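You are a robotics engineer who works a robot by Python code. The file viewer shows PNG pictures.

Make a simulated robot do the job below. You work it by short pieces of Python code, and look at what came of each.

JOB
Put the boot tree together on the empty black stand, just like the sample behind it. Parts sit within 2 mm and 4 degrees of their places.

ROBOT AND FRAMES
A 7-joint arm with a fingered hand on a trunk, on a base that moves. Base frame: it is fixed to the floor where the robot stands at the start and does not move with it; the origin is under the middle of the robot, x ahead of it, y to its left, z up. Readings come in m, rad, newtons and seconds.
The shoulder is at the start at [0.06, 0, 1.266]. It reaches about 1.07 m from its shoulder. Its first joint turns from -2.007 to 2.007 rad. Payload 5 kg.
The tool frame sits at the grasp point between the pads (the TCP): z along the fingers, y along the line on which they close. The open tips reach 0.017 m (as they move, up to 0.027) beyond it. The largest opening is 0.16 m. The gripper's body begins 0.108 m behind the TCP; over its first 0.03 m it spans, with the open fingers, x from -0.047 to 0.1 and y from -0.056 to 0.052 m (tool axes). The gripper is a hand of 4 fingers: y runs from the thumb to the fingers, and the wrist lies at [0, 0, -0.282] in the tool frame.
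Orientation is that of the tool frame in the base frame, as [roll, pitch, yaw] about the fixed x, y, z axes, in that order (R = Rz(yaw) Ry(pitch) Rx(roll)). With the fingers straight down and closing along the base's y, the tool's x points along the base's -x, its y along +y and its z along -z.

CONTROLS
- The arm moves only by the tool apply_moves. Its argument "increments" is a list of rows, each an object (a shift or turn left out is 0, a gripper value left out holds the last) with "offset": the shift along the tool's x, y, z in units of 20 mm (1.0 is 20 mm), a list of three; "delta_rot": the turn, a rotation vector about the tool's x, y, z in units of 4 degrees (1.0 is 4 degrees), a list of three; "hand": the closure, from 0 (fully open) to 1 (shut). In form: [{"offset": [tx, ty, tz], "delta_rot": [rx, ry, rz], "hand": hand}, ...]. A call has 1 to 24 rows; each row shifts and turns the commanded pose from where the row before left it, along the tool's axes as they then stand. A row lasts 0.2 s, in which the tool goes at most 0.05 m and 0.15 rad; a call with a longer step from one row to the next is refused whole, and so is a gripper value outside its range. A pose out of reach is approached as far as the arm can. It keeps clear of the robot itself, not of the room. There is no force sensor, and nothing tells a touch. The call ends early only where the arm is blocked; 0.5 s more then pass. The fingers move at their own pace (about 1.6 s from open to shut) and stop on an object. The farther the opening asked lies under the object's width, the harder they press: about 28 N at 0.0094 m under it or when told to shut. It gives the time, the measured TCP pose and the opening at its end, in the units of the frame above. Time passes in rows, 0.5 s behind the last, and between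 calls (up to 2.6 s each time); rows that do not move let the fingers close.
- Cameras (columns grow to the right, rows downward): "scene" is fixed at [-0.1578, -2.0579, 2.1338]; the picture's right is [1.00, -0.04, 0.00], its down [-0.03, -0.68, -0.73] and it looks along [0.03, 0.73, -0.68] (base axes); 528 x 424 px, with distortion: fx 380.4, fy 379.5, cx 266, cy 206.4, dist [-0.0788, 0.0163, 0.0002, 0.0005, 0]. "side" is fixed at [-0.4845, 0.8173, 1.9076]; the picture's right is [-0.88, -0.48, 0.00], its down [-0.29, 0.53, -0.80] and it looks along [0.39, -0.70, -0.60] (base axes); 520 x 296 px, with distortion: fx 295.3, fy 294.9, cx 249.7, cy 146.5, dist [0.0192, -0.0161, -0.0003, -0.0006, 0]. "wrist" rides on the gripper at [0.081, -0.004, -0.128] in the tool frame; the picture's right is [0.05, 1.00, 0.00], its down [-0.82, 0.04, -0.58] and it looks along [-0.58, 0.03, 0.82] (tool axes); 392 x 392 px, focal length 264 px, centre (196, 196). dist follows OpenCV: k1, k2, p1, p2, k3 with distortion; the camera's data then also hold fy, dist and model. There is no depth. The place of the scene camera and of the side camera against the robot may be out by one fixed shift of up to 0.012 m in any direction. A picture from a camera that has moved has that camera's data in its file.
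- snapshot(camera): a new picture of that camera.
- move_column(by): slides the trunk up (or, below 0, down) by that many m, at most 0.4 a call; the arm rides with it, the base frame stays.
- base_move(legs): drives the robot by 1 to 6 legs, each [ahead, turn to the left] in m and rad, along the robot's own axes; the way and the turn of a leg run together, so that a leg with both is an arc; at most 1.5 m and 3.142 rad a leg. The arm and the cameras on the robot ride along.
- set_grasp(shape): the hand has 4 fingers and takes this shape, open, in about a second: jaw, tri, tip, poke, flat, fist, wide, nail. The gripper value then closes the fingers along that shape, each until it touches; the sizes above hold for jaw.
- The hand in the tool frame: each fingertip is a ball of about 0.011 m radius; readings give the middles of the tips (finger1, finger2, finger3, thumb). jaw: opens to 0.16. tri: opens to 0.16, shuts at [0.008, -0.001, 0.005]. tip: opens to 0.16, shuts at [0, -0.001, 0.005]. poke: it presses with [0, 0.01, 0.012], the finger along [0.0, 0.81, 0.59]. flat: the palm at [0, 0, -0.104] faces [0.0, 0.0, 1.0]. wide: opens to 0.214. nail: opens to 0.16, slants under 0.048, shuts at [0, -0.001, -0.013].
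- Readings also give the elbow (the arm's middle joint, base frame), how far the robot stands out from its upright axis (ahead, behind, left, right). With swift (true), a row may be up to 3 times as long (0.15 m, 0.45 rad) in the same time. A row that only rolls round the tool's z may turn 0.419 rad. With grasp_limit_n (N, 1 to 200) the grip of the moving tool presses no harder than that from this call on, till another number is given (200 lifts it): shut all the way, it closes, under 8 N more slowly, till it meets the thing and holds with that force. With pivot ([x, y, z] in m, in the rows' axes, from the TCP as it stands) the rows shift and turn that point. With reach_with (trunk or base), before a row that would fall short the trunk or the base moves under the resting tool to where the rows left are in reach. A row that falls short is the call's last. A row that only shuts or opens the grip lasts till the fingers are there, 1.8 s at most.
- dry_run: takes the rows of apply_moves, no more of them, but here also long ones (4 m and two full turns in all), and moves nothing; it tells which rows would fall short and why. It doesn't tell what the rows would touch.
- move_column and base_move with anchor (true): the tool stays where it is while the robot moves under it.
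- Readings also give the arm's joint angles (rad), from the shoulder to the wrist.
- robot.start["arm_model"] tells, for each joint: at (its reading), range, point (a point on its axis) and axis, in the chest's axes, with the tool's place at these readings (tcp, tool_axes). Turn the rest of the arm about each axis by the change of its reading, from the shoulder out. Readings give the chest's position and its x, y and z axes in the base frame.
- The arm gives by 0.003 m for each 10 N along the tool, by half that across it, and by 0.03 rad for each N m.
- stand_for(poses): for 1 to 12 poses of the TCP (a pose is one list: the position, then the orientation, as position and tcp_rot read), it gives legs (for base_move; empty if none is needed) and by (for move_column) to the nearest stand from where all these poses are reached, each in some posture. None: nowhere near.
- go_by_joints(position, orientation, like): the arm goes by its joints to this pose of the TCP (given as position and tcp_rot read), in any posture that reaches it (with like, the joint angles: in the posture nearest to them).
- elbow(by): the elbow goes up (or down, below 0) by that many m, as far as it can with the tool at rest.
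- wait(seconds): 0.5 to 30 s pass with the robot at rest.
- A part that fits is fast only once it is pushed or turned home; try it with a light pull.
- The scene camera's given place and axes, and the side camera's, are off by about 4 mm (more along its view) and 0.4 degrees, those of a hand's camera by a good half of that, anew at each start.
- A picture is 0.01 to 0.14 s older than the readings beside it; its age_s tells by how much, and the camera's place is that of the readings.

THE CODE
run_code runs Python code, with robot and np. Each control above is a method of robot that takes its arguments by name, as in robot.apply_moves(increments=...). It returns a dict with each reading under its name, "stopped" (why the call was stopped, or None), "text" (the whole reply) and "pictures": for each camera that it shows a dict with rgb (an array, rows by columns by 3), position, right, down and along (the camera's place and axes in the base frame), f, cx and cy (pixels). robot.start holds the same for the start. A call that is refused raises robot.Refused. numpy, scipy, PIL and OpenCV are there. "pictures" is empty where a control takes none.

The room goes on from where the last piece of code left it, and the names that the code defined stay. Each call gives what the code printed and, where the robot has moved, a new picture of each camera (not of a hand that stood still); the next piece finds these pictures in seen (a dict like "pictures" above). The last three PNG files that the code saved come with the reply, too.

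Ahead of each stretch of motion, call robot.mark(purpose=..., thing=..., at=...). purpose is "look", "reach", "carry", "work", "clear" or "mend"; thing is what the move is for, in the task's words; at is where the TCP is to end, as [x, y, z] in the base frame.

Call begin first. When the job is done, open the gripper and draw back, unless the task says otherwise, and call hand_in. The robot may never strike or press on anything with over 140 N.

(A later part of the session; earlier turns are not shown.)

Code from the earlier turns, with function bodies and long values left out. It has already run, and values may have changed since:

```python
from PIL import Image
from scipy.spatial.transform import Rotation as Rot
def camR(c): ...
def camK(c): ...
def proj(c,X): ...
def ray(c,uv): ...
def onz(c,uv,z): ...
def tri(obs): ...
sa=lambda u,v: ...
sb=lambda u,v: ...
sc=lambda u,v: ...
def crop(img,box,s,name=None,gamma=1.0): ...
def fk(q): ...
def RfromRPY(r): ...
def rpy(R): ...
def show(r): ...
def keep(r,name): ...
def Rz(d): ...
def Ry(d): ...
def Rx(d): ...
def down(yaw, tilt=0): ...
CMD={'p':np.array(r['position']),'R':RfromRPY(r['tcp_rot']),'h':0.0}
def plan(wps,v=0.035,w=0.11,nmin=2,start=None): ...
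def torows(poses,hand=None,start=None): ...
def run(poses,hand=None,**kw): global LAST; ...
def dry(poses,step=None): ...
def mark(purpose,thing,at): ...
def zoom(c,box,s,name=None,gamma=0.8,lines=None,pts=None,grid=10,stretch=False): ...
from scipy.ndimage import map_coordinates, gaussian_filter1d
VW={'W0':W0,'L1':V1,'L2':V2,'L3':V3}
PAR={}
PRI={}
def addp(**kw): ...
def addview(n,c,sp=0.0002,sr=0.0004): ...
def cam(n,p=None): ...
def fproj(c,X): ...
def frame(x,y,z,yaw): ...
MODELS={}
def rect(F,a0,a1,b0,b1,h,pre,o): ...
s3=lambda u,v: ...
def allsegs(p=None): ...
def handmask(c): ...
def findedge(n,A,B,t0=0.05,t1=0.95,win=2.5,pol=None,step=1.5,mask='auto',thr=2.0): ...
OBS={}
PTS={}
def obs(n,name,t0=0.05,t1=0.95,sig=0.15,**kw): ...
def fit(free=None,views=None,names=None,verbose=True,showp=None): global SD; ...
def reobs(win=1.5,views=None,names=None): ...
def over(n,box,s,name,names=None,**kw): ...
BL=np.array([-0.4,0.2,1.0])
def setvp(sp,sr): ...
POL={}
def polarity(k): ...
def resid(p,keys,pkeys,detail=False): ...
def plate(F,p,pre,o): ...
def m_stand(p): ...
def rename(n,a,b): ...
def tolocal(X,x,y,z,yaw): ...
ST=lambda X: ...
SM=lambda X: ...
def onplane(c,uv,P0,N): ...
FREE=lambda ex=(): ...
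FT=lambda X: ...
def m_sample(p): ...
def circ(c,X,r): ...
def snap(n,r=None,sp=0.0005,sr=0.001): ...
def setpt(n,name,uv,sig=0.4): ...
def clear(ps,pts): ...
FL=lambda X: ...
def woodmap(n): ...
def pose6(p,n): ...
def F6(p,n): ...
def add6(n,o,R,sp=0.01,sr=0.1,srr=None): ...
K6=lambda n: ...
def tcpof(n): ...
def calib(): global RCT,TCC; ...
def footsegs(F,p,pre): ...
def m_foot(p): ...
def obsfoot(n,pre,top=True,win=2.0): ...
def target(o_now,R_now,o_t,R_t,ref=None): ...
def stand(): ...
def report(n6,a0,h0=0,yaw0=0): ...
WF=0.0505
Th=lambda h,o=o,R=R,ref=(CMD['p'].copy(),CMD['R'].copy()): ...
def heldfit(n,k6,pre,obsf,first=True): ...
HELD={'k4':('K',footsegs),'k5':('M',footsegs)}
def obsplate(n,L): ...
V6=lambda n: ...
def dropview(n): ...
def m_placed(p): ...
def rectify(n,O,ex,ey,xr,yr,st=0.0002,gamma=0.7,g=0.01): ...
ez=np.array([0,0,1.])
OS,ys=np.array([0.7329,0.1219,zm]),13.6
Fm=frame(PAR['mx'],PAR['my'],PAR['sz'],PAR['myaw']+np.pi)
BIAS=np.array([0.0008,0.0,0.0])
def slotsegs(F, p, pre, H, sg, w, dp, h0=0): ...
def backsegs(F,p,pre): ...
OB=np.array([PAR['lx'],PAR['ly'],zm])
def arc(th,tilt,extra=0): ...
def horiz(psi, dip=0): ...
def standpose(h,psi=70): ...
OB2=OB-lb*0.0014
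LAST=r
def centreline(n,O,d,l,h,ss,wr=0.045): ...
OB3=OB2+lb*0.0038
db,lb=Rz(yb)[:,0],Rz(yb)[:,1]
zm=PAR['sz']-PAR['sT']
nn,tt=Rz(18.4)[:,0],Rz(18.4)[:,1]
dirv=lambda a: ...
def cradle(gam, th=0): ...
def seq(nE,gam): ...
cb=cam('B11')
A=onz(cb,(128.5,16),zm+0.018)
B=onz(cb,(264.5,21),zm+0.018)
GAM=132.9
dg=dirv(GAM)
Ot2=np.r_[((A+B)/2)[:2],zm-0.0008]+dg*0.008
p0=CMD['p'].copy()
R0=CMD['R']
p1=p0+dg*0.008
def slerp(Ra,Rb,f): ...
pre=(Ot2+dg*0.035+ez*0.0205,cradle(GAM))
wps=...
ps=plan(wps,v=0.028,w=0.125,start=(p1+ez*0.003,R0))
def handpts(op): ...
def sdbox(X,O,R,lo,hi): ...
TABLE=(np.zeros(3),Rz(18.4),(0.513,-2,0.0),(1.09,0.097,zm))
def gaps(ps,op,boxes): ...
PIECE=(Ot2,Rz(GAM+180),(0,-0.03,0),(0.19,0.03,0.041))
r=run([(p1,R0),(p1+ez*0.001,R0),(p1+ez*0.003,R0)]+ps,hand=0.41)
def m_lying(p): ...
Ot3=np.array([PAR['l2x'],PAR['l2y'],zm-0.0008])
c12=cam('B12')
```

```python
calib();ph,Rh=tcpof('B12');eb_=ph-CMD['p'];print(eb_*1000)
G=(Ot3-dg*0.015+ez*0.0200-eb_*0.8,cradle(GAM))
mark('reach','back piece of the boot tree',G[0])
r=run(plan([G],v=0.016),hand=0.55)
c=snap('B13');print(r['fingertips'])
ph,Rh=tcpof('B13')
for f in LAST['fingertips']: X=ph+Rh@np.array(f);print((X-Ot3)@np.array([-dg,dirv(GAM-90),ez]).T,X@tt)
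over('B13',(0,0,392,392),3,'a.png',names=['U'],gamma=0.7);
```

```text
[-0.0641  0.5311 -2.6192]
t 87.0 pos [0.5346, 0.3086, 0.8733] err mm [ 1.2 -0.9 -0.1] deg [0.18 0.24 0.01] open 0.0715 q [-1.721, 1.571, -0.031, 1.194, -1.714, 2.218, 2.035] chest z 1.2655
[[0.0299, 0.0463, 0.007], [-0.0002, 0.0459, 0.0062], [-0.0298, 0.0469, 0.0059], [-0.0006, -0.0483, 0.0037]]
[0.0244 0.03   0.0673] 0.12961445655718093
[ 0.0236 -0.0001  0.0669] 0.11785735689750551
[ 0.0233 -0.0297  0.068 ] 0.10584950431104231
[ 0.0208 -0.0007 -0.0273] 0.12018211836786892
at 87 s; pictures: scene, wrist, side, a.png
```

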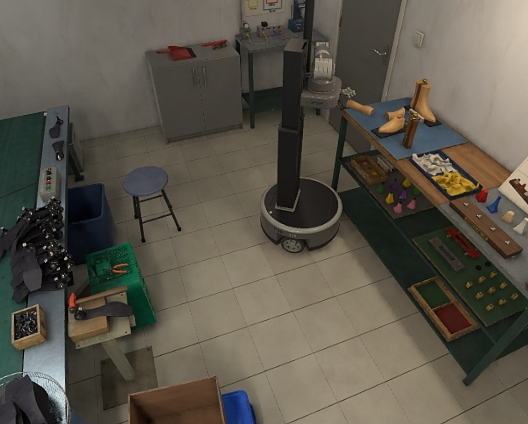

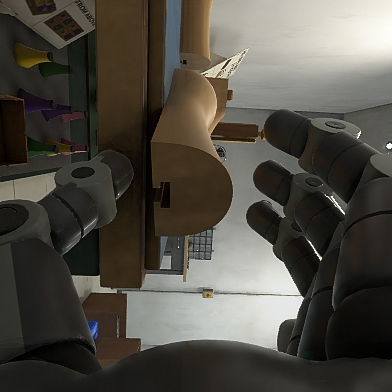

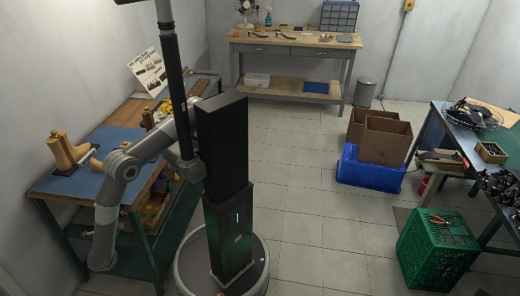

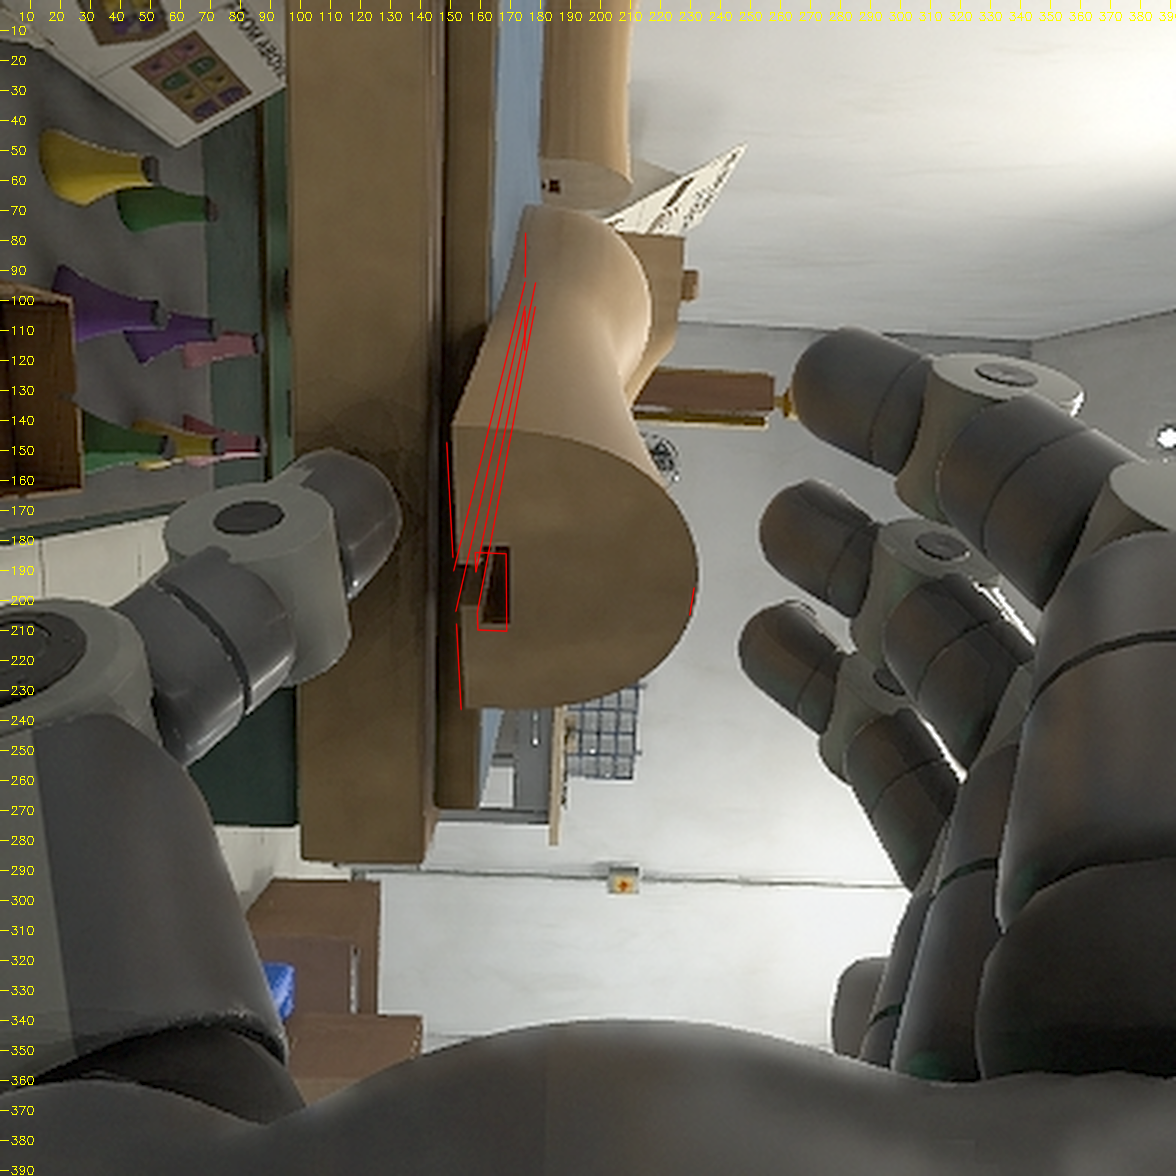

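```python
mark('reach','back piece of the boot tree',CMD['p'])
r=run([(CMD['p']+dirv(GAM-90)*0.0008,CMD['R'])]*6,hand=1.0)
c=snap('B14');print(r['fingertips'])
over('B14',(60,40,340,300),4,'a.png',names=['U'],gamma=0.7);
```

```text
t 90.1 pos [0.5339, 0.3061, 0.873] err mm [-0.1 -3.9 -0.4] deg [0.1  0.25 0.01] open 0.022 q [-1.723, 1.573, -0.035, 1.192, -1.714, 2.218, 2.032] chest z 1.2656
[[0.0297, 0.0092, 0.0055], [0.0001, 0.0269, 0.0055], [-0.0299, 0.0107, 0.0051], [-0.0006, -0.0241, 0.0018]]
at 90 s; pictures: scene, wrist, side, a.png
```

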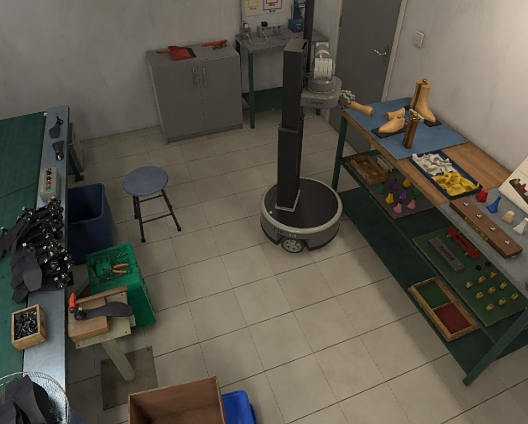

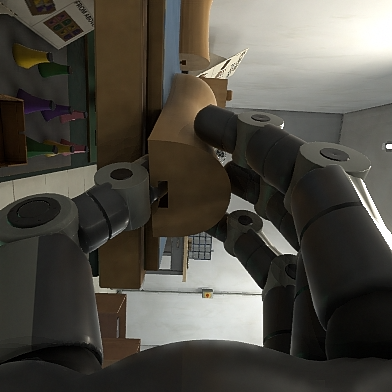

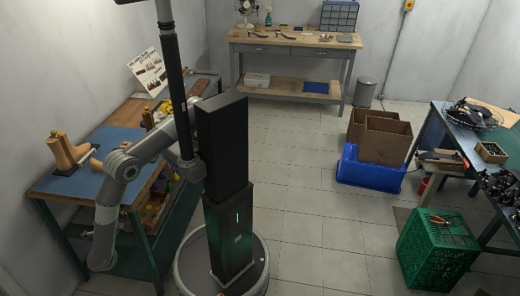

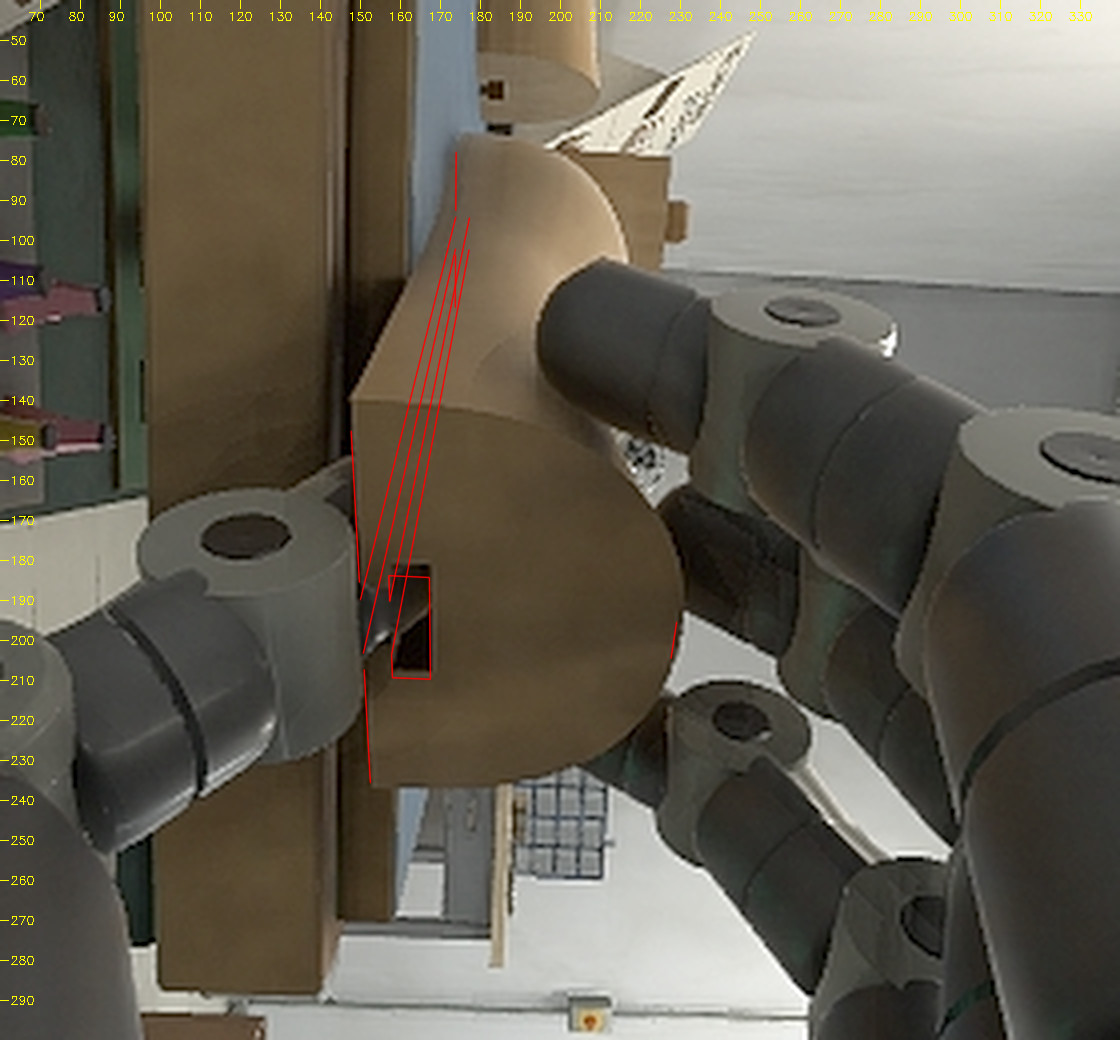

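```python
G0=(CMD['p'].copy(),CMD['R'].copy())
pv=Ot3-dg*0.189
def raised(th,lift=0.0):
    Q=Rot.from_rotvec(dirv(GAM-90)*np.radians(th)).as_matrix()
    return (pv+Q@(G0[0]-pv)+ez*lift,Q@G0[1])
ths=[1,3,7,12,18,24,30,36,42,48,54,59,63,65]
ps=[raised(t,0.0015*min(1,t/10)) for t in ths]
print(gaps(ps,0.02,dict(table=TABLE)))
dry(ps)
mark('carry','back piece of the boot tree',ps[-1][0])
r=run(ps)
c=snap('B15');print(r['fingertips'])
Image.fromarray(np.hstack([zoom(VW[n],(80,40,300,280),3,gamma=0.7) for n in('B14','B15')])).save('a.png')
```

```text
{'table': array([ 12,  13,  19,  29,  39,  52,  66,  81,  96, 111, 125, 133, 139, 141])}
every row is in reach
fingertips at the last pose, as now bent (base frame): [[0.646, 0.234, 1.017], [0.634, 0.202, 1.024], [0.603, 0.192, 1.019], [0.602, 0.236, 1.007]]
t 93.4 pos [0.6156, 0.2218, 1.0201] err mm [-0.2 -0.1  0.6] deg [-0.09 -0.01  0.13] open 0.0218 q [-0.654, 0.581, 0.618, 2.096, -1.309, 1.107, 2.203] chest z 1.2658
[[0.0309, 0.0084, 0.0066], [0.0001, 0.0269, 0.0055], [-0.0295, 0.0103, 0.005], [-0.0001, -0.0256, 0.0013]]
at 93 s; pictures: scene, wrist, side, a.png
```

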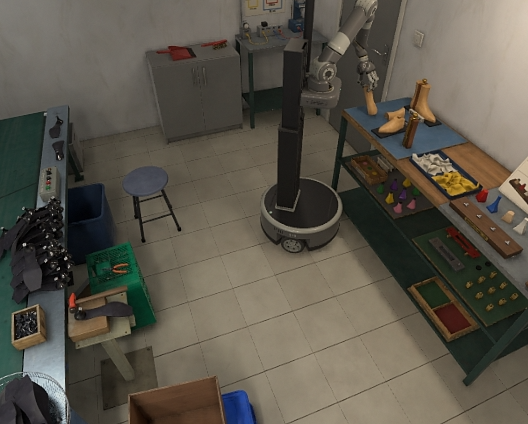

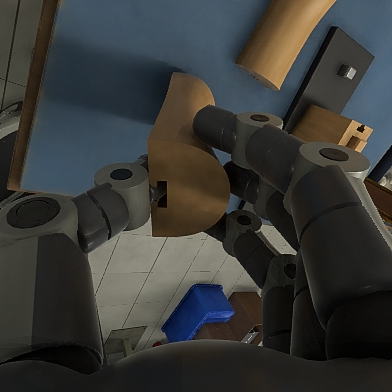

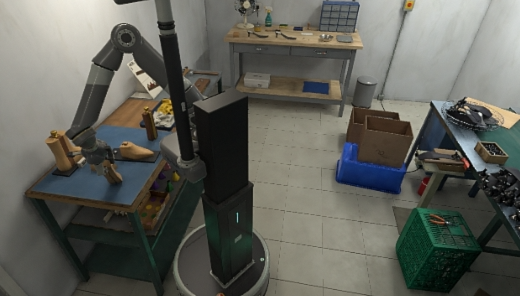

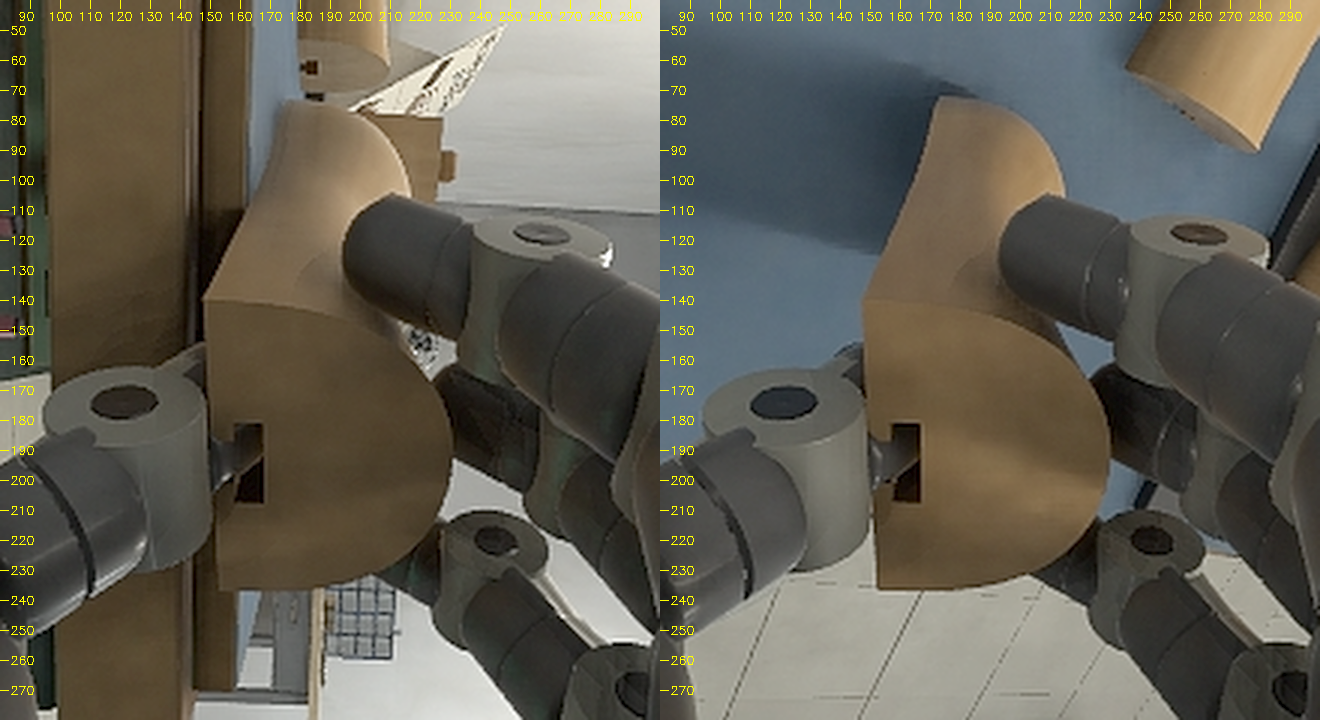

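```python
F4=frame(PAR['f4x'],PAR['f4y'],zm+PAR['fdz'],PAR['f4yaw']);e1=F4(0,1,0)-F4(0,0,0)
im=rectify('G5',F4(0,0,0),e1,ez,(-0.04,0.04),(-0.005,0.075),st=0.0001,g=0.005);Image.fromarray(im).save('a.png')
WZ=[]
for z in (0.001,0.003,0.005,0.008,0.011,0.014,0.018,0.025,0.035,0.045,0.055,0.065):
    ys=np.arange(-0.04,0.04,0.00005);X=F4(0,0,z)+np.outer(ys,e1);uv=fproj(cam('G5'),X)-0.5
    w=map_coordinates(woodmap('G5'),[uv[:,1],uv[:,0]],order=1)>0.03;i=np.where(w)[0]
    WZ.append((z,(ys[i[-1]]-ys[i[0]])/2));print(z,round(ys[i[0]]*1000,1),round(ys[i[-1]]*1000,1))
cl=centreline('B8',OB3,db,lb,0.010,np.arange(0.005,0.04,0.01));print(cl)
cl=centreline('B5',OB2,dirv(29.5),dirv(119.5),0.010,np.arange(0.005,0.185,0.012));print(np.round(cl*1000,1).T)
zoom(VW['B15'],(140,62,225,150),12,'b.png',gamma=0.7);
```

```text
0.001 -26.1 26.6
0.003 -27.7 27.9
0.005 -28.7 28.9
0.008 -29.7 29.7
0.011 -30.2 30.1
0.014 -30.7 30.3
0.018 -30.9 30.7
0.025 -31.1 30.9
0.035 -31.0 30.8
0.045 -29.9 40.0
0.055 -28.6 40.0
0.065 -27.7 40.0
[[ 0.005  -0.0007  0.0605]
 [ 0.015  -0.0006  0.0591]
 [ 0.025  -0.0006  0.0578]
 [ 0.035  -0.0008  0.0566]]
[[  5.   17.   29.   41.   53.   65.   77.   89.  101.  113.  125.  137.  149.  161.  173. ]
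 [  1.4   1.4   1.5   1.5   1.4   1.5   1.4   1.4   1.5   1.6   1.5   1.4   1.5   1.7   2. ]
 [ 60.3  58.6  57.1  55.5  54.5  53.8  52.8  52.8  52.2  52.2  53.9  56.9  60.1  62.7  64.2]]
at 93 s; pictures: a.png, b.png
```

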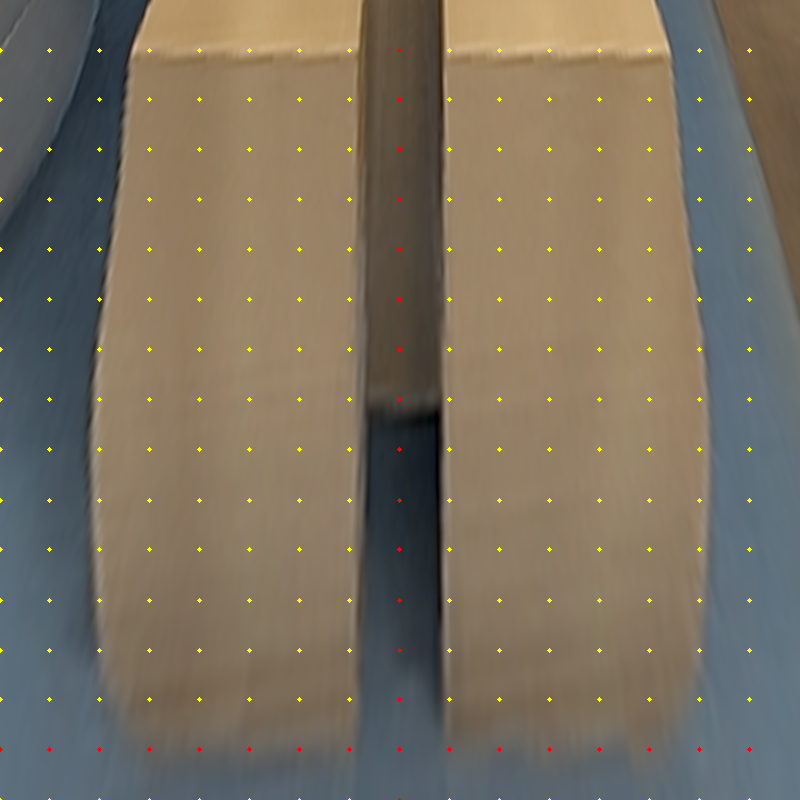

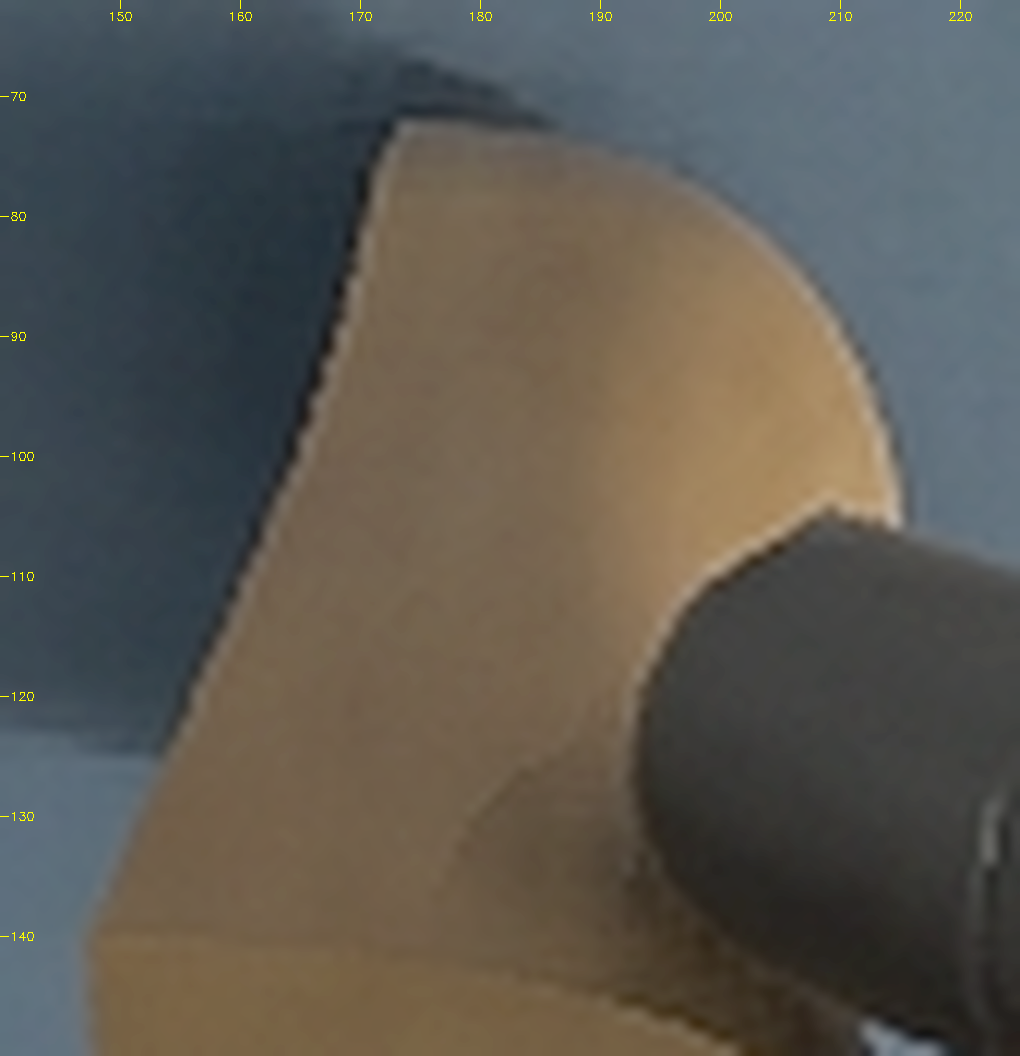

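```python
WT=np.array([(0,25.3),(3,27.8),(5,28.8),(8,29.7),(11,30.15),(14,30.5),(18,30.8),(25,31.0),(35,30.8),(45,29.9),(55,28.6),(65,27.6),(69.4,27.1),(90,25.7),(110,26.0),(130,26.7),(150,27.5),(170,28.7),(189,29.8)])/1000
wz=lambda z:np.interp(z,WT[:,0],WT[:,1])
PRI['BH']=(0.189,0.0012);PAR['BH']=0.189
def backsegs(F,p,pre):
    o=slotsegs(F,p,pre,p['BH'],1,p['Bw'],p['Bd']);H=p['BH']
    for s,nm in((1,'L'),(-1,'R')):
        for i,(z0,z1) in enumerate([(0.016,0.035),(0.04,0.085),(0.095,0.15),(0.15,0.187)]):
            o[f'{pre}e{i}{nm}']=(F(0,s*wz(z0),z0),F(0,s*wz(z1),z1))
        o[pre+'heel'+nm]=(F(0.001,s*0.0299,0.0095),F(0.008,s*0.0296,0.0095))
        o[pre+'rim'+nm]=(F(0.001,s*p['Bw'],H),F(0.009,s*(p['Bw']-0.0003),H))
    return o
def obsback(n,pre,win=2.5):
    VW[n]['mask']=None
    for s_ in('e0L','e1L','e2L','e3L'): obs(n,pre+s_,0.05,0.95,win=win,sig=0.25,step=0.8)
    obs(n,pre+'heelL',0,1,win=win,sig=0.3,step=0.8);obs(n,pre+'rimR',0,1,win=win,sig=0.3,step=0.8)
    obs(n,pre+'topR',0.5,0.98,win=win,sig=0.3,step=0.8)
    obs(n,pre+'tback',0.1,0.9,win=win,sig=0.3,step=0.8);obs(n,pre+'tsideL',0.2,0.9,win=win,sig=0.3,step=0.8);obs(n,pre+'tsideR',0.2,0.9,win=win,sig=0.3,step=0.8)
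    obs(n,pre+'apex',0,1,win=win,sig=0.5,step=0.8)
ph,Rh=tcpof('B15')
Rp=np.array([[0,1,0],[1,0,0],[0,0,-1.]])   # piece axes (a,b,h) in tool axes, as columns
add6('j1',ph+Rh@np.array([0,-0.0212,0.171]),Rh@Rp);HELD['j1']=('X',backsegs)
setpt('B15','XcL',(147.5,139.8),0.5);setpt('B15','XcR',(152.3,236.2),0.6);setpt('B15','XTL',(166.7,181),0.5);setpt('B15','XTR',(167,207.3),0.5)
VW['B15']['mask']=None
obs('B15','XheelL',0,1,win=7,sig=0.3,step=0.8);obs('B15','Xe0L',win=5,sig=0.3,step=0.8)
fit(free=K6('j1'),views=['B15'])
obsback('B15','X');fit(free=K6('j1'),views=['B15'],verbose=2)
o,R=pose6(PAR,'j1');REL=(Rh.T@(o-ph),Rh.T@R);print(REL[0],np.degrees(Rot.from_matrix(REL[1]@Rp.T).as_rotvec()))
over('B15',(130,60,250,250),6,'a.png',names=['X'],gamma=0.7);
```

```text
cost 7.9 B15:Xe0L=0.02/1.51(4)
j1X=652.92±0.44  j1Y=180.71±0.47  j1Z=853.79±0.73  j1yaw=-47.33±0.40d  j1pit=-445.32±2.67  j1rol=-12.29±3.92
cost 8.5 B15:XheelL=0.02/0.16(8) B15:Xe0L=-0.12/0.13(4) B15:Xe1L=0.01/0.12(19) B15:Xe2L=0.13/0.07(25) B15:Xe3L=-0.07/0.13(25) B15:XrimR=0.06/0.03(17) B15:XtopR=-0.29/0.15(16) B15:Xtback=-0.34/0.05(26) B15:XtsideL=0.15/0.08(8) B15:XtsideR=0.12/0.14(8) B15:Xapex=0.64/0.17(9) B15:XcL=[-0.5  0.1] B15:XcR=[-0.1  0.4] B15:XTL=[0.3 0.3] B15:XTR=[0.3 0.2]
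j1X=652.23±0.35  j1Y=181.68±0.30  j1Z=853.98±0.38  j1yaw=-47.09±0.24d  j1pit=-439.51±1.57  j1rol=-14.54±2.51
[-0.0017 -0.0218  0.1728] [-0.0685 -0.912   0.1148]
at 93 s; pictures: a.png
```

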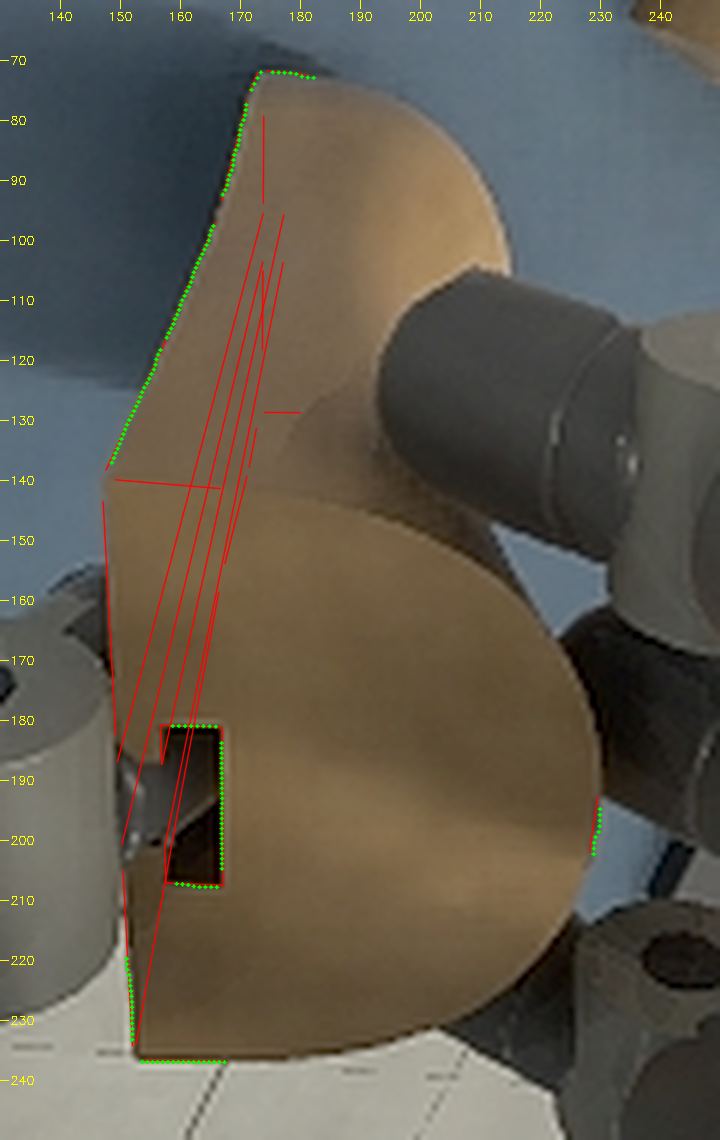

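```python
Fs,Rs=stand();sy_=np.degrees(PAR['syaw']);WB=0.0799
def toolfor(o,R,rel=None):
    rel=rel or REL;Rt=R@rel[1].T;return (o-Rt@rel[0]-BIAS,Rt)
def objof(p,R,rel=None):
    rel=rel or REL;return (p+R@rel[0],R@rel[1])
wps=[toolfor(np.array([0.662,0.178,zm+0.035]),Rz(-45)@Ry(-13)),toolfor(np.array([0.715,0.155,zm+0.068]),Rz(-28)@Ry(-2)),toolfor(np.array([0.795,0.10,zm+0.07]),Rz(2)),toolfor(Fs(WB+0.006,0.03,0.046),Rz(sy_-4)),toolfor(Fs(WB+0.001,0,0.0235),Rs)]
ps=plan(wps,v=0.024,w=0.1)
BP=np.array([(a,s*wz(z)*f,z) for z in(0,0.02,0.05,0.09,0.14) for a,f in((0,1),(0.02,0.93),(0.033,0.6),(0.04,0)) for s in(1,-1)])
SHIN=(OS,Rz(13.6),(0,-0.03,0),(0.085,0.03,0.042));SHIN2=(OS,Rz(13.6),(0.085,-0.028,0),(0.12,0.028,0.064))
FOOT=(Fs(WF,0,0),Rs,(-0.17,-0.039,0),(0,0.039,0.082));PIN=(Fs(0.1,0,0),Rs,(-0.008,-0.008,0),(0.008,0.008,0.016))
SAMP=(Fm(0,0,0),Rz(np.degrees(PAR['myaw'])+180),(0.0,-0.035,0),(0.125,0.035,0.225))
WEDGE=(np.array([0.765,-0.206,zm]),np.eye(3),(-0.025,-0.035,0),(0.025,0.035,0.225))
def ogaps(ps,pts,boxes):
    out={}
    for k,b in boxes.items():
        out[k]=np.round([1000*sdbox(objof(p,R)[0]+pts@objof(p,R)[1].T,*b).min() for p,R in ps]).astype(int)
    return out
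print(len(ps),ogaps(ps,BP,dict(table=TABLE,shin=SHIN,shin2=SHIN2,foot=FOOT,pin=PIN)),gaps(ps,0.03,dict(s=SAMP,w=WEDGE)))
dry(ps)
```

```text
19 {'table': array([ 6, 16, 29, 39, 49, 59, 65, 68, 69, 69, 70, 70, 70, 69, 66, 60, 52, 40, 34]), 'shin': array([46, 43, 38, 32, 24, 22, 26, 27, 27, 27, 28, 28, 28, 27, 26, 37, 52, 62, 67]), 'shin2': array([126, 123, 118, 111, 100,  86,  71,  59,  46,  31,  17,   7,   6,   8,  18,  36,  51,  64,  70]), 'foot': array([148, 145, 142, 137, 130, 120, 108,  95,  83,  70,  61,  52,  44,  37,  35,  33,  32,  30,  30]), 'pin': array([197, 194, 190, 184, 175, 164, 152, 140, 125, 111,  99,  86,  74,  61,  47,  34,  25,  15,  11])} {'s': array([241, 233, 223, 212, 196, 179, 161, 145, 129, 113,  98,  88,  81,  80,  81,  83,  86,  88,  90]), 'w': array([344, 330, 311, 294, 280, 268, 260, 254, 249, 245, 243, 243, 238, 230, 218, 193, 170, 153, 145])}
every row is in reach
fingertips at the last pose, as now bent (base frame): [[0.833, 0.049, 1.053], [0.861, 0.028, 1.052], [0.858, -0.006, 1.053], [0.814, 0.008, 1.056]]
at 93 s; pictures: scene, wrist, side
```

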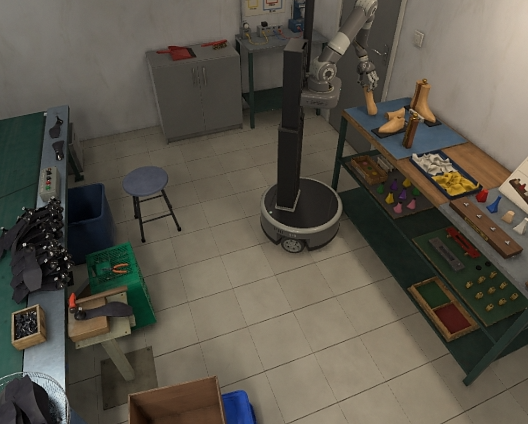

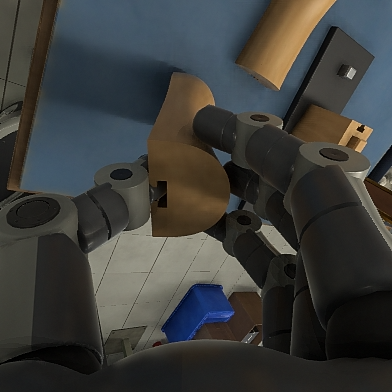

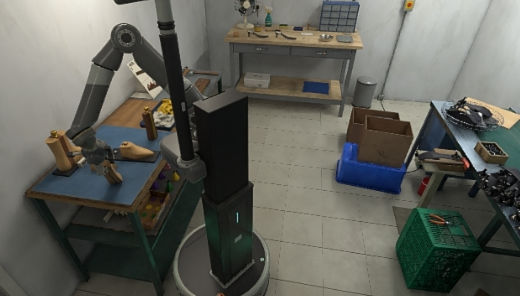

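```python
wps=[toolfor(np.array([0.662,0.178,zm+0.035]),Rz(-45)@Ry(-13)),toolfor(np.array([0.712,0.15,zm+0.075]),Rz(-28)@Ry(-2)),toolfor(np.array([0.795,0.09,zm+0.08]),Rz(2)),toolfor(Fs(WB+0.005,0.022,0.05),Rz(sy_-3)),toolfor(Fs(WB+0.0005,0,0.0225),Rs)]
ps=plan(wps,v=0.024,w=0.1)
print(len(ps),{k:v.min() for k,v in ogaps(ps,BP,dict(table=TABLE,shin=SHIN,shin2=SHIN2,foot=FOOT,pin=PIN)).items()})
mark('carry','back piece of the boot tree',toolfor(Fs(WB,0,0),Rs)[0])
r=run(ps)
c=snap('B16');print(r['fingertips'])
ph,Rh=tcpof('B16');add6('j2',*objof(ph,Rh));HELD['j2']=('Y',backsegs);report('j2',WB)
over('B16',(0,0,392,392),3,'a.png',names=['Y','Q','t','i','p'],gamma=0.7);
```

```text
19 {'table': np.int64(6), 'shin': np.int64(25), 'shin2': np.int64(17), 'foot': np.int64(29), 'pin': np.int64(11)}
t 97.8 pos [0.8364, 0.0168, 1.0578] err mm [ 0.8 -1.2 -0.2] deg [-0.11 -0.02 -0.12] open 0.0218 q [0.204, 0.843, 0.895, 1.597, -1.059, 1.253, -0.157] chest z 1.2647
[[0.0303, 0.0068, 0.0062], [0.0001, 0.0246, 0.0053], [-0.0297, 0.0086, 0.0055], [-0.0001, -0.0256, 0.0013]]
j2 off place mm (along,left,up) [-0.64 -0.01 22.95] rot deg (x,y,z) [-0.07 -0.03 -0.36]
at 98 s; pictures: scene, wrist, side, a.png
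```

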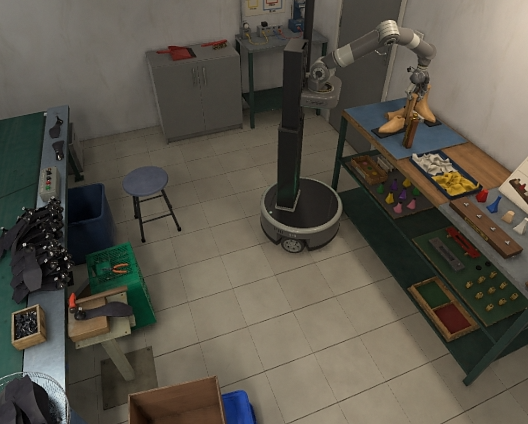

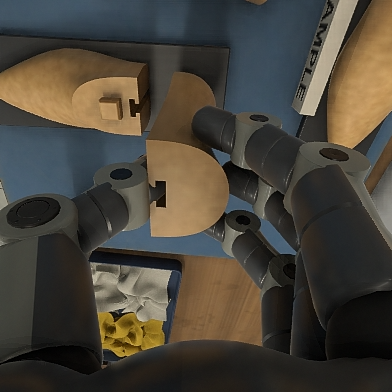

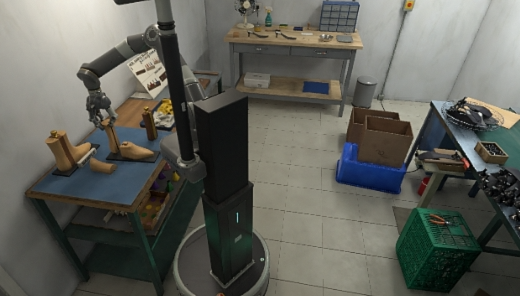

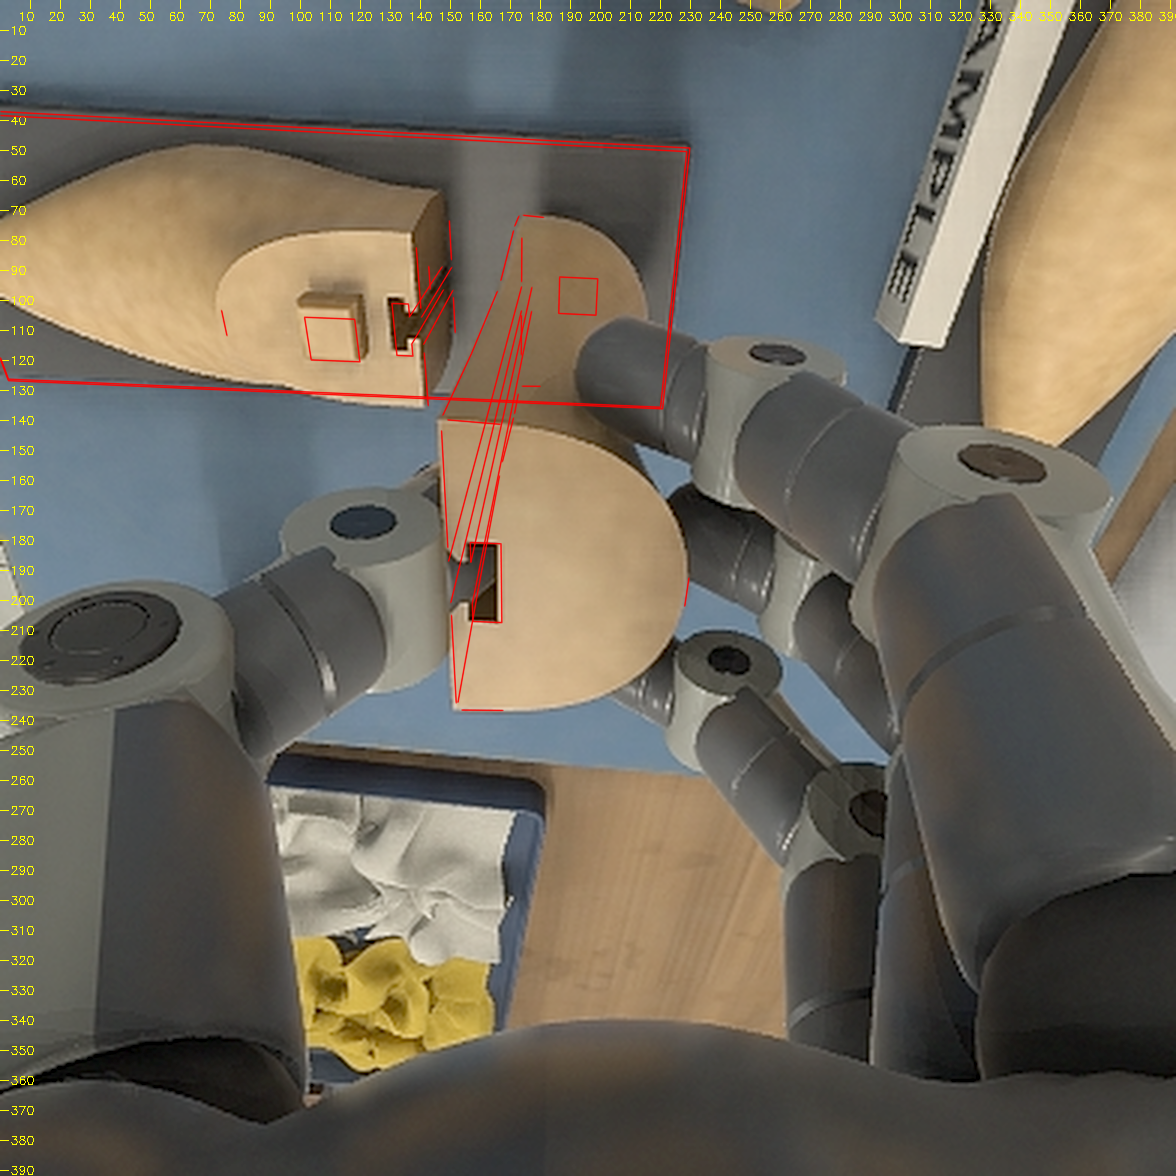

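```python
obsback('B16','Y')
for nm in('cL','cR'): setpt('B16','Y'+nm,PTS[('B15','X'+nm)][0]+[-0.5,0],0.8)
obs('B16','QtopL',0.05,0.9,win=3,sig=0.25,step=1);obs('B16','QtopR',0.05,0.9,win=3,sig=0.25,step=1)
obs('B16','Qtback',0.1,0.9,win=3,sig=0.25,step=0.8);obs('B16','QtsideL',0.15,0.85,win=3,sig=0.3,step=0.6);obs('B16','QtsideR',0.15,0.85,win=3,sig=0.3,step=0.6);obs('B16','Qfront',0,1,win=3,sig=0.5,step=0.8)
obs('B16','il',0.3,0.98,win=2.5,sig=0.25,pol=1);obs('B16','tf',0.45,0.95,win=2.5,sig=0.25,pol=-BL);obs('B16','tr',0.1,0.3,win=3,sig=0.25,pol=BL)
fit(free=K6('j2')+V6('B16'),views=['B16'],verbose=2);report('j2',WB)
over('B16',(0,25,240,145),5,'a.png',names=['Y','Q','t','i','p'],gamma=0.6);
zoom(VW['B16'],(190,35,240,115),12,'b.png',gamma=0.5);
```

```text
cost 39.6 B16:Ye0L=-0.01/0.08(4) B16:Ye1L=-0.01/0.10(19) B16:Ye2L=0.03/0.16(25) B16:Ye3L=-0.00/0.08(24) B16:YheelL=0.01/0.24(8) B16:YrimR=0.16/0.05(17) B16:YtopR=0.02/0.17(16) B16:Ytback=-0.26/0.04(26) B16:YtsideL=0.13/0.09(9) B16:YtsideR=-0.36/0.27(8) B16:Yapex=0.44/0.14(9) B16:QtopL=0.05/0.13(17) B16:QtopR=0.07/0.15(15) B16:Qtback=-0.05/0.12(16) B16:QtsideL=-0.66/1.74(6) B16:QtsideR=0.33/0.49(6) B16:Qfront=-0.80/0.32(10) B16:il=-0.32/0.15(113) B16:tf=0.03/0.16(31) B16:tr=0.02/0.18(26) B16:YcL=[-0.9 -0.3] B16:YcR=[-1.   0.5]
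j2X=817.45±0.30  j2Y=9.49±0.41  j2Z=885.95±0.57  j2yaw=22.11±0.25d  j2pit=-11.03±1.94  j2rol=-2.88±2.31
j2 off place mm (along,left,up) [ 1.75 -1.45 23.15] rot deg (x,y,z) [-0.17 -0.63 -0.71]
at 98 s; pictures: a.png, b.png
```

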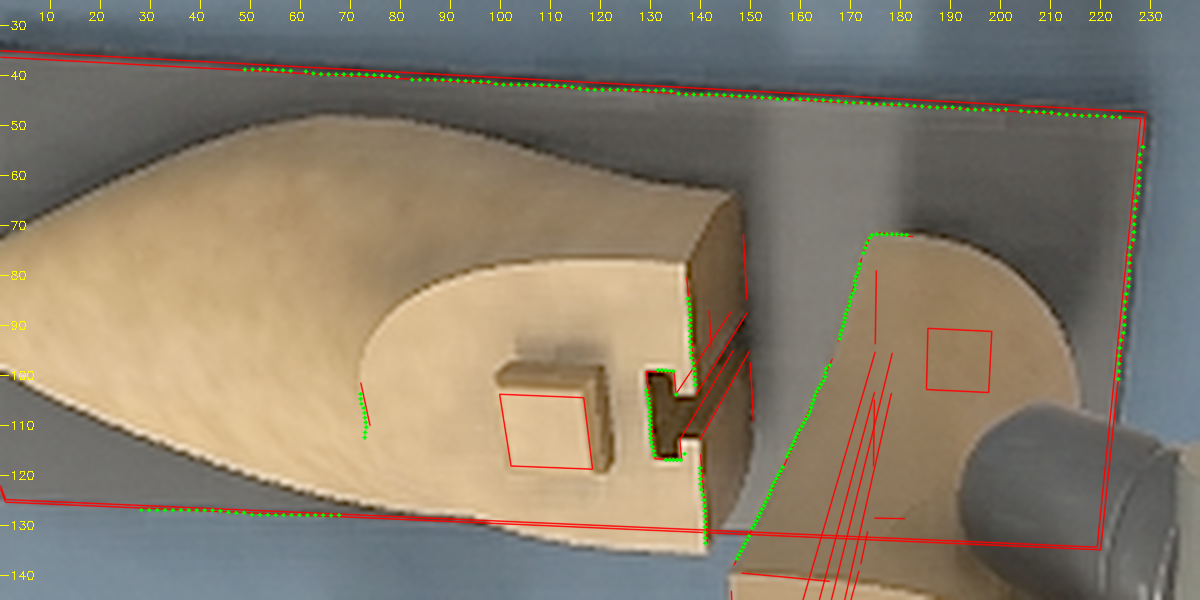

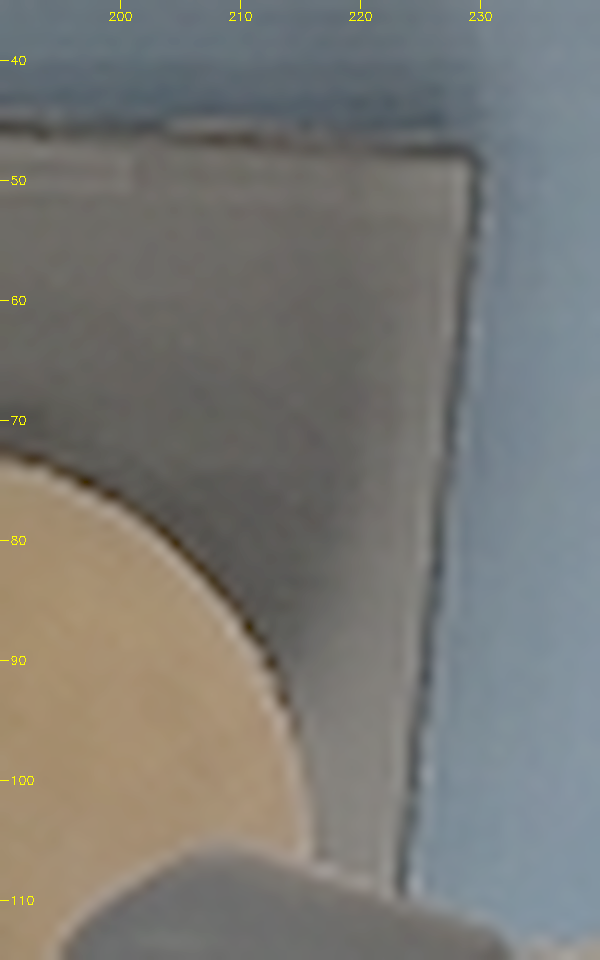

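```python
obs('B16','tf',0.45,0.95,win=2.5,sig=0.25,pol=BL);obs('B16','if',0.45,0.95,win=2.5,sig=0.25,pol=-1)
obs('B16','QtsideL',0.25,0.85,win=1.2,sig=0.3,step=0.5);obs('B16','QtsideR',0.25,0.85,win=1.2,sig=0.3,step=0.5)
for k in [k for k in POL if k[0]=='B16']: del POL[k]
for nm in('cL','cR'): PTS.pop(('B16','Y'+nm))
for n in [n for n in VW if not any(k[0]==n for k in list(OBS)+list(PTS))]: dropview(n)
import time;t0=time.time()
fit(showp=K6('j2')+['qa','qb','qh','qyaw','cx','cy','cz','crx','cry','crz','sx','sy','sz','syaw','sL','sW','wf','wb','p1','BH','Bd','Bw','fH','td','tw','fr']);report('j2',WB);print(time.time()-t0)
print(np.round([PAR[k]*1000 for k in V6('B16')],2))
calib();ph,Rh=tcpof('B16');o,R=pose6(PAR,'j2');REL=(Rh.T@(o-ph),Rh.T@R);print(REL[0],np.degrees(Rot.from_matrix(REL[1]@Rp.T).as_rotvec()))
```

```text
cost 196.6 L1:tr=0.56/0.24(98) L1:tl=-0.28/0.19(93) L1:un=0.27/0.28(52) L2:tr=0.39/0.18(114) L2:tl=-0.58/0.39(83) L1:stf=0.35/0.17(8) L2:stf=0.55/0.08(13) L1:if=-0.29/0.16(32) L3:FtopR=0.22/0.25(12) L3:FneckinR=0.32/0.24(13) L3:FtsideL=-0.54/0.12(5) L3:FlipR=0.32/0.12(4) G2:Gfront=-0.29/0.30(14) G3:Gfront=0.07/0.34(24) G5:Jfront=0.34/0.24(25) G5:JneckinL=0.27/0.23(24) H4:tl=-0.12/0.32(24) H7:OtsideR=-0.17/0.29(12) H7:Ofront=0.17/0.38(25) B12:Uapex=-0.02/0.31(11) B15:Xapex=0.32/0.17(9) B16:YtsideR=-0.25/0.27(8) B16:QtsideL=-0.64/1.74(6) B16:QtsideR=0.29/0.49(6) B16:Qfront=-0.77/0.32(10) B16:tf=0.37/0.16(31) H4:KnL=[-0.4  0.1] B2:LcL=[-0.  -0.6] B2:LTL=[ 0.8 -0.2] B15:XcL=[-0.5 -0. ] B15:XcR=[-0.1  0.5]
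cx=1.27±0.30  cy=2.13±0.48  cz=-1.91±0.56  crx=0.23±0.06d  cry=0.20±0.07d  crz=0.12±0.09d  sx=741.69±0.25  sy=-20.71±0.23  sz=863.57±0.66  syaw=22.87±0.11d  sL=277.28±0.50  sW=99.07±0.24  p1=107.37±0.52  wf=50.56±0.34  wb=79.91±0.40  fH=69.66±0.37  tw=16.46±0.09  td=8.90±0.05  fr=62.62±0.28  qa=49.83±0.28  qb=0.51±0.15  qyaw=0.30±0.15d  qh=0.13±0.69  BH=188.96±1.16  Bw=29.91±0.18  Bd=41.52±0.22  j2X=816.65±0.40  j2Y=9.10±0.55  j2Z=885.95±1.50  j2yaw=22.21±0.31d  j2pit=-10.35±2.40  j2rol=-1.64±3.00
j2 off place mm (along,left,up) [ 0.75 -1.67 22.38] rot deg (x,y,z) [-0.1  -0.59 -0.67]
41.250016927719116
[ 0.1   0.42  1.03 -1.12  0.16 -0.48]
[-0.0018 -0.0205  0.1722] [-0.6303 -0.862   0.4089]
at 98 s; pictures: none, as the robot has not moved
```

```python
del OBS[('B16','QtsideL',0.15)]
OBS.pop(('B16','QtsideL',0.25),None);OBS.pop(('B16','QtsideR',0.15),None)
Fs,Rs=stand();WB=0.0798
Th=lambda h,da=0,db_=0,o=o,R=R,ref=(CMD['p'].copy(),CMD['R'].copy()):target(o,R,Fs(WB+da,0.0002+db_,h),Rs,ref)
mark('carry','back piece of the boot tree',Th(0)[0])
r=run([Th(h) for h in (0.0215,0.0195,0.017,0.0145,0.012,0.0095,0.0075)])
def obsstandside(n):
    obs(n,'QtopL',0.05,0.9,win=3,sig=0.25,step=1);obs(n,'QtopR',0.05,0.9,win=3,sig=0.25,step=1)
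    obs(n,'Qtback',0.1,0.9,win=3,sig=0.25,step=0.8);obs(n,'QtsideR',0.3,0.85,win=2.5,sig=0.4,step=0.5)
    obs(n,'il',0.3,0.98,win=3,sig=0.25,pol=1);obs(n,'tf',0.5,0.95,win=2.5,sig=0.3,pol=BL);obs(n,'if',0.5,0.95,win=2.5,sig=0.3,pol=-1);obs(n,'tr',0.15,0.3,win=3,sig=0.25,pol=BL)
def backlook(n,k6,pre,win=3):
    c=snap(n,sp=0.0007,sr=0.0012);ph,Rh=tcpof(n);add6(k6,*objof(ph,Rh));HELD[k6]=(pre,backsegs);report(k6,WB)
    obsback(n,pre,win);obsstandside(n)
    fit(free=K6(k6)+V6(n),views=[n],showp=['none']);report(k6,WB)
    ph,Rh=tcpof(n);o,R=pose6(PAR,k6);print('in hand',Rh.T@(o-ph),np.degrees(Rot.from_matrix(Rh.T@R@Rp.T).as_rotvec()))
HELD.pop('j1');HELD.pop('k4') if False else None
for D_ in (OBS,PTS):
    for k in [k for k in D_ if k[0]=='B15']: del D_[k]
for k in K6('j1'): PAR.pop(k);PRI.pop(k)
dropview('B15')
backlook('B17','j3','Z');print(r['fingertips'])
over('B17',(60,25,260,250),5,'a.png',names=['Z','Q','t','i','p'],gamma=0.6);
```

```text
t 99.4 pos [0.8373, 0.0194, 1.0427] err mm [ 1.5 -0.6 -0.2] deg [ 0.04 -0.04  0.09] open 0.0216 q [0.185, 0.873, 0.878, 1.585, -1.068, 1.243, -0.162] chest z 1.2647
j3 off place mm (along,left,up) [1.13 1.06 6.19] rot deg (x,y,z) [0.2  0.02 0.47]
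cost 18.9 B17:Ze0L=-0.41/1.50(4) B17:ZtsideR=-0.35/0.12(8) B17:QtsideR=0.31/0.02(6)

j3 off place mm (along,left,up) [0.29 0.47 6.17] rot deg (x,y,z) [0.26 0.27 0.58]
in hand [-0.0016 -0.0213  0.1723] [-0.3819 -0.7766  0.2809]
[[0.0303, 0.0068, 0.0062], [0.0004, 0.0253, 0.006], [-0.0297, 0.0086, 0.0055], [-0.0001, -0.0256, 0.0013]]
at 99 s; pictures: scene, wrist, side, a.png
```

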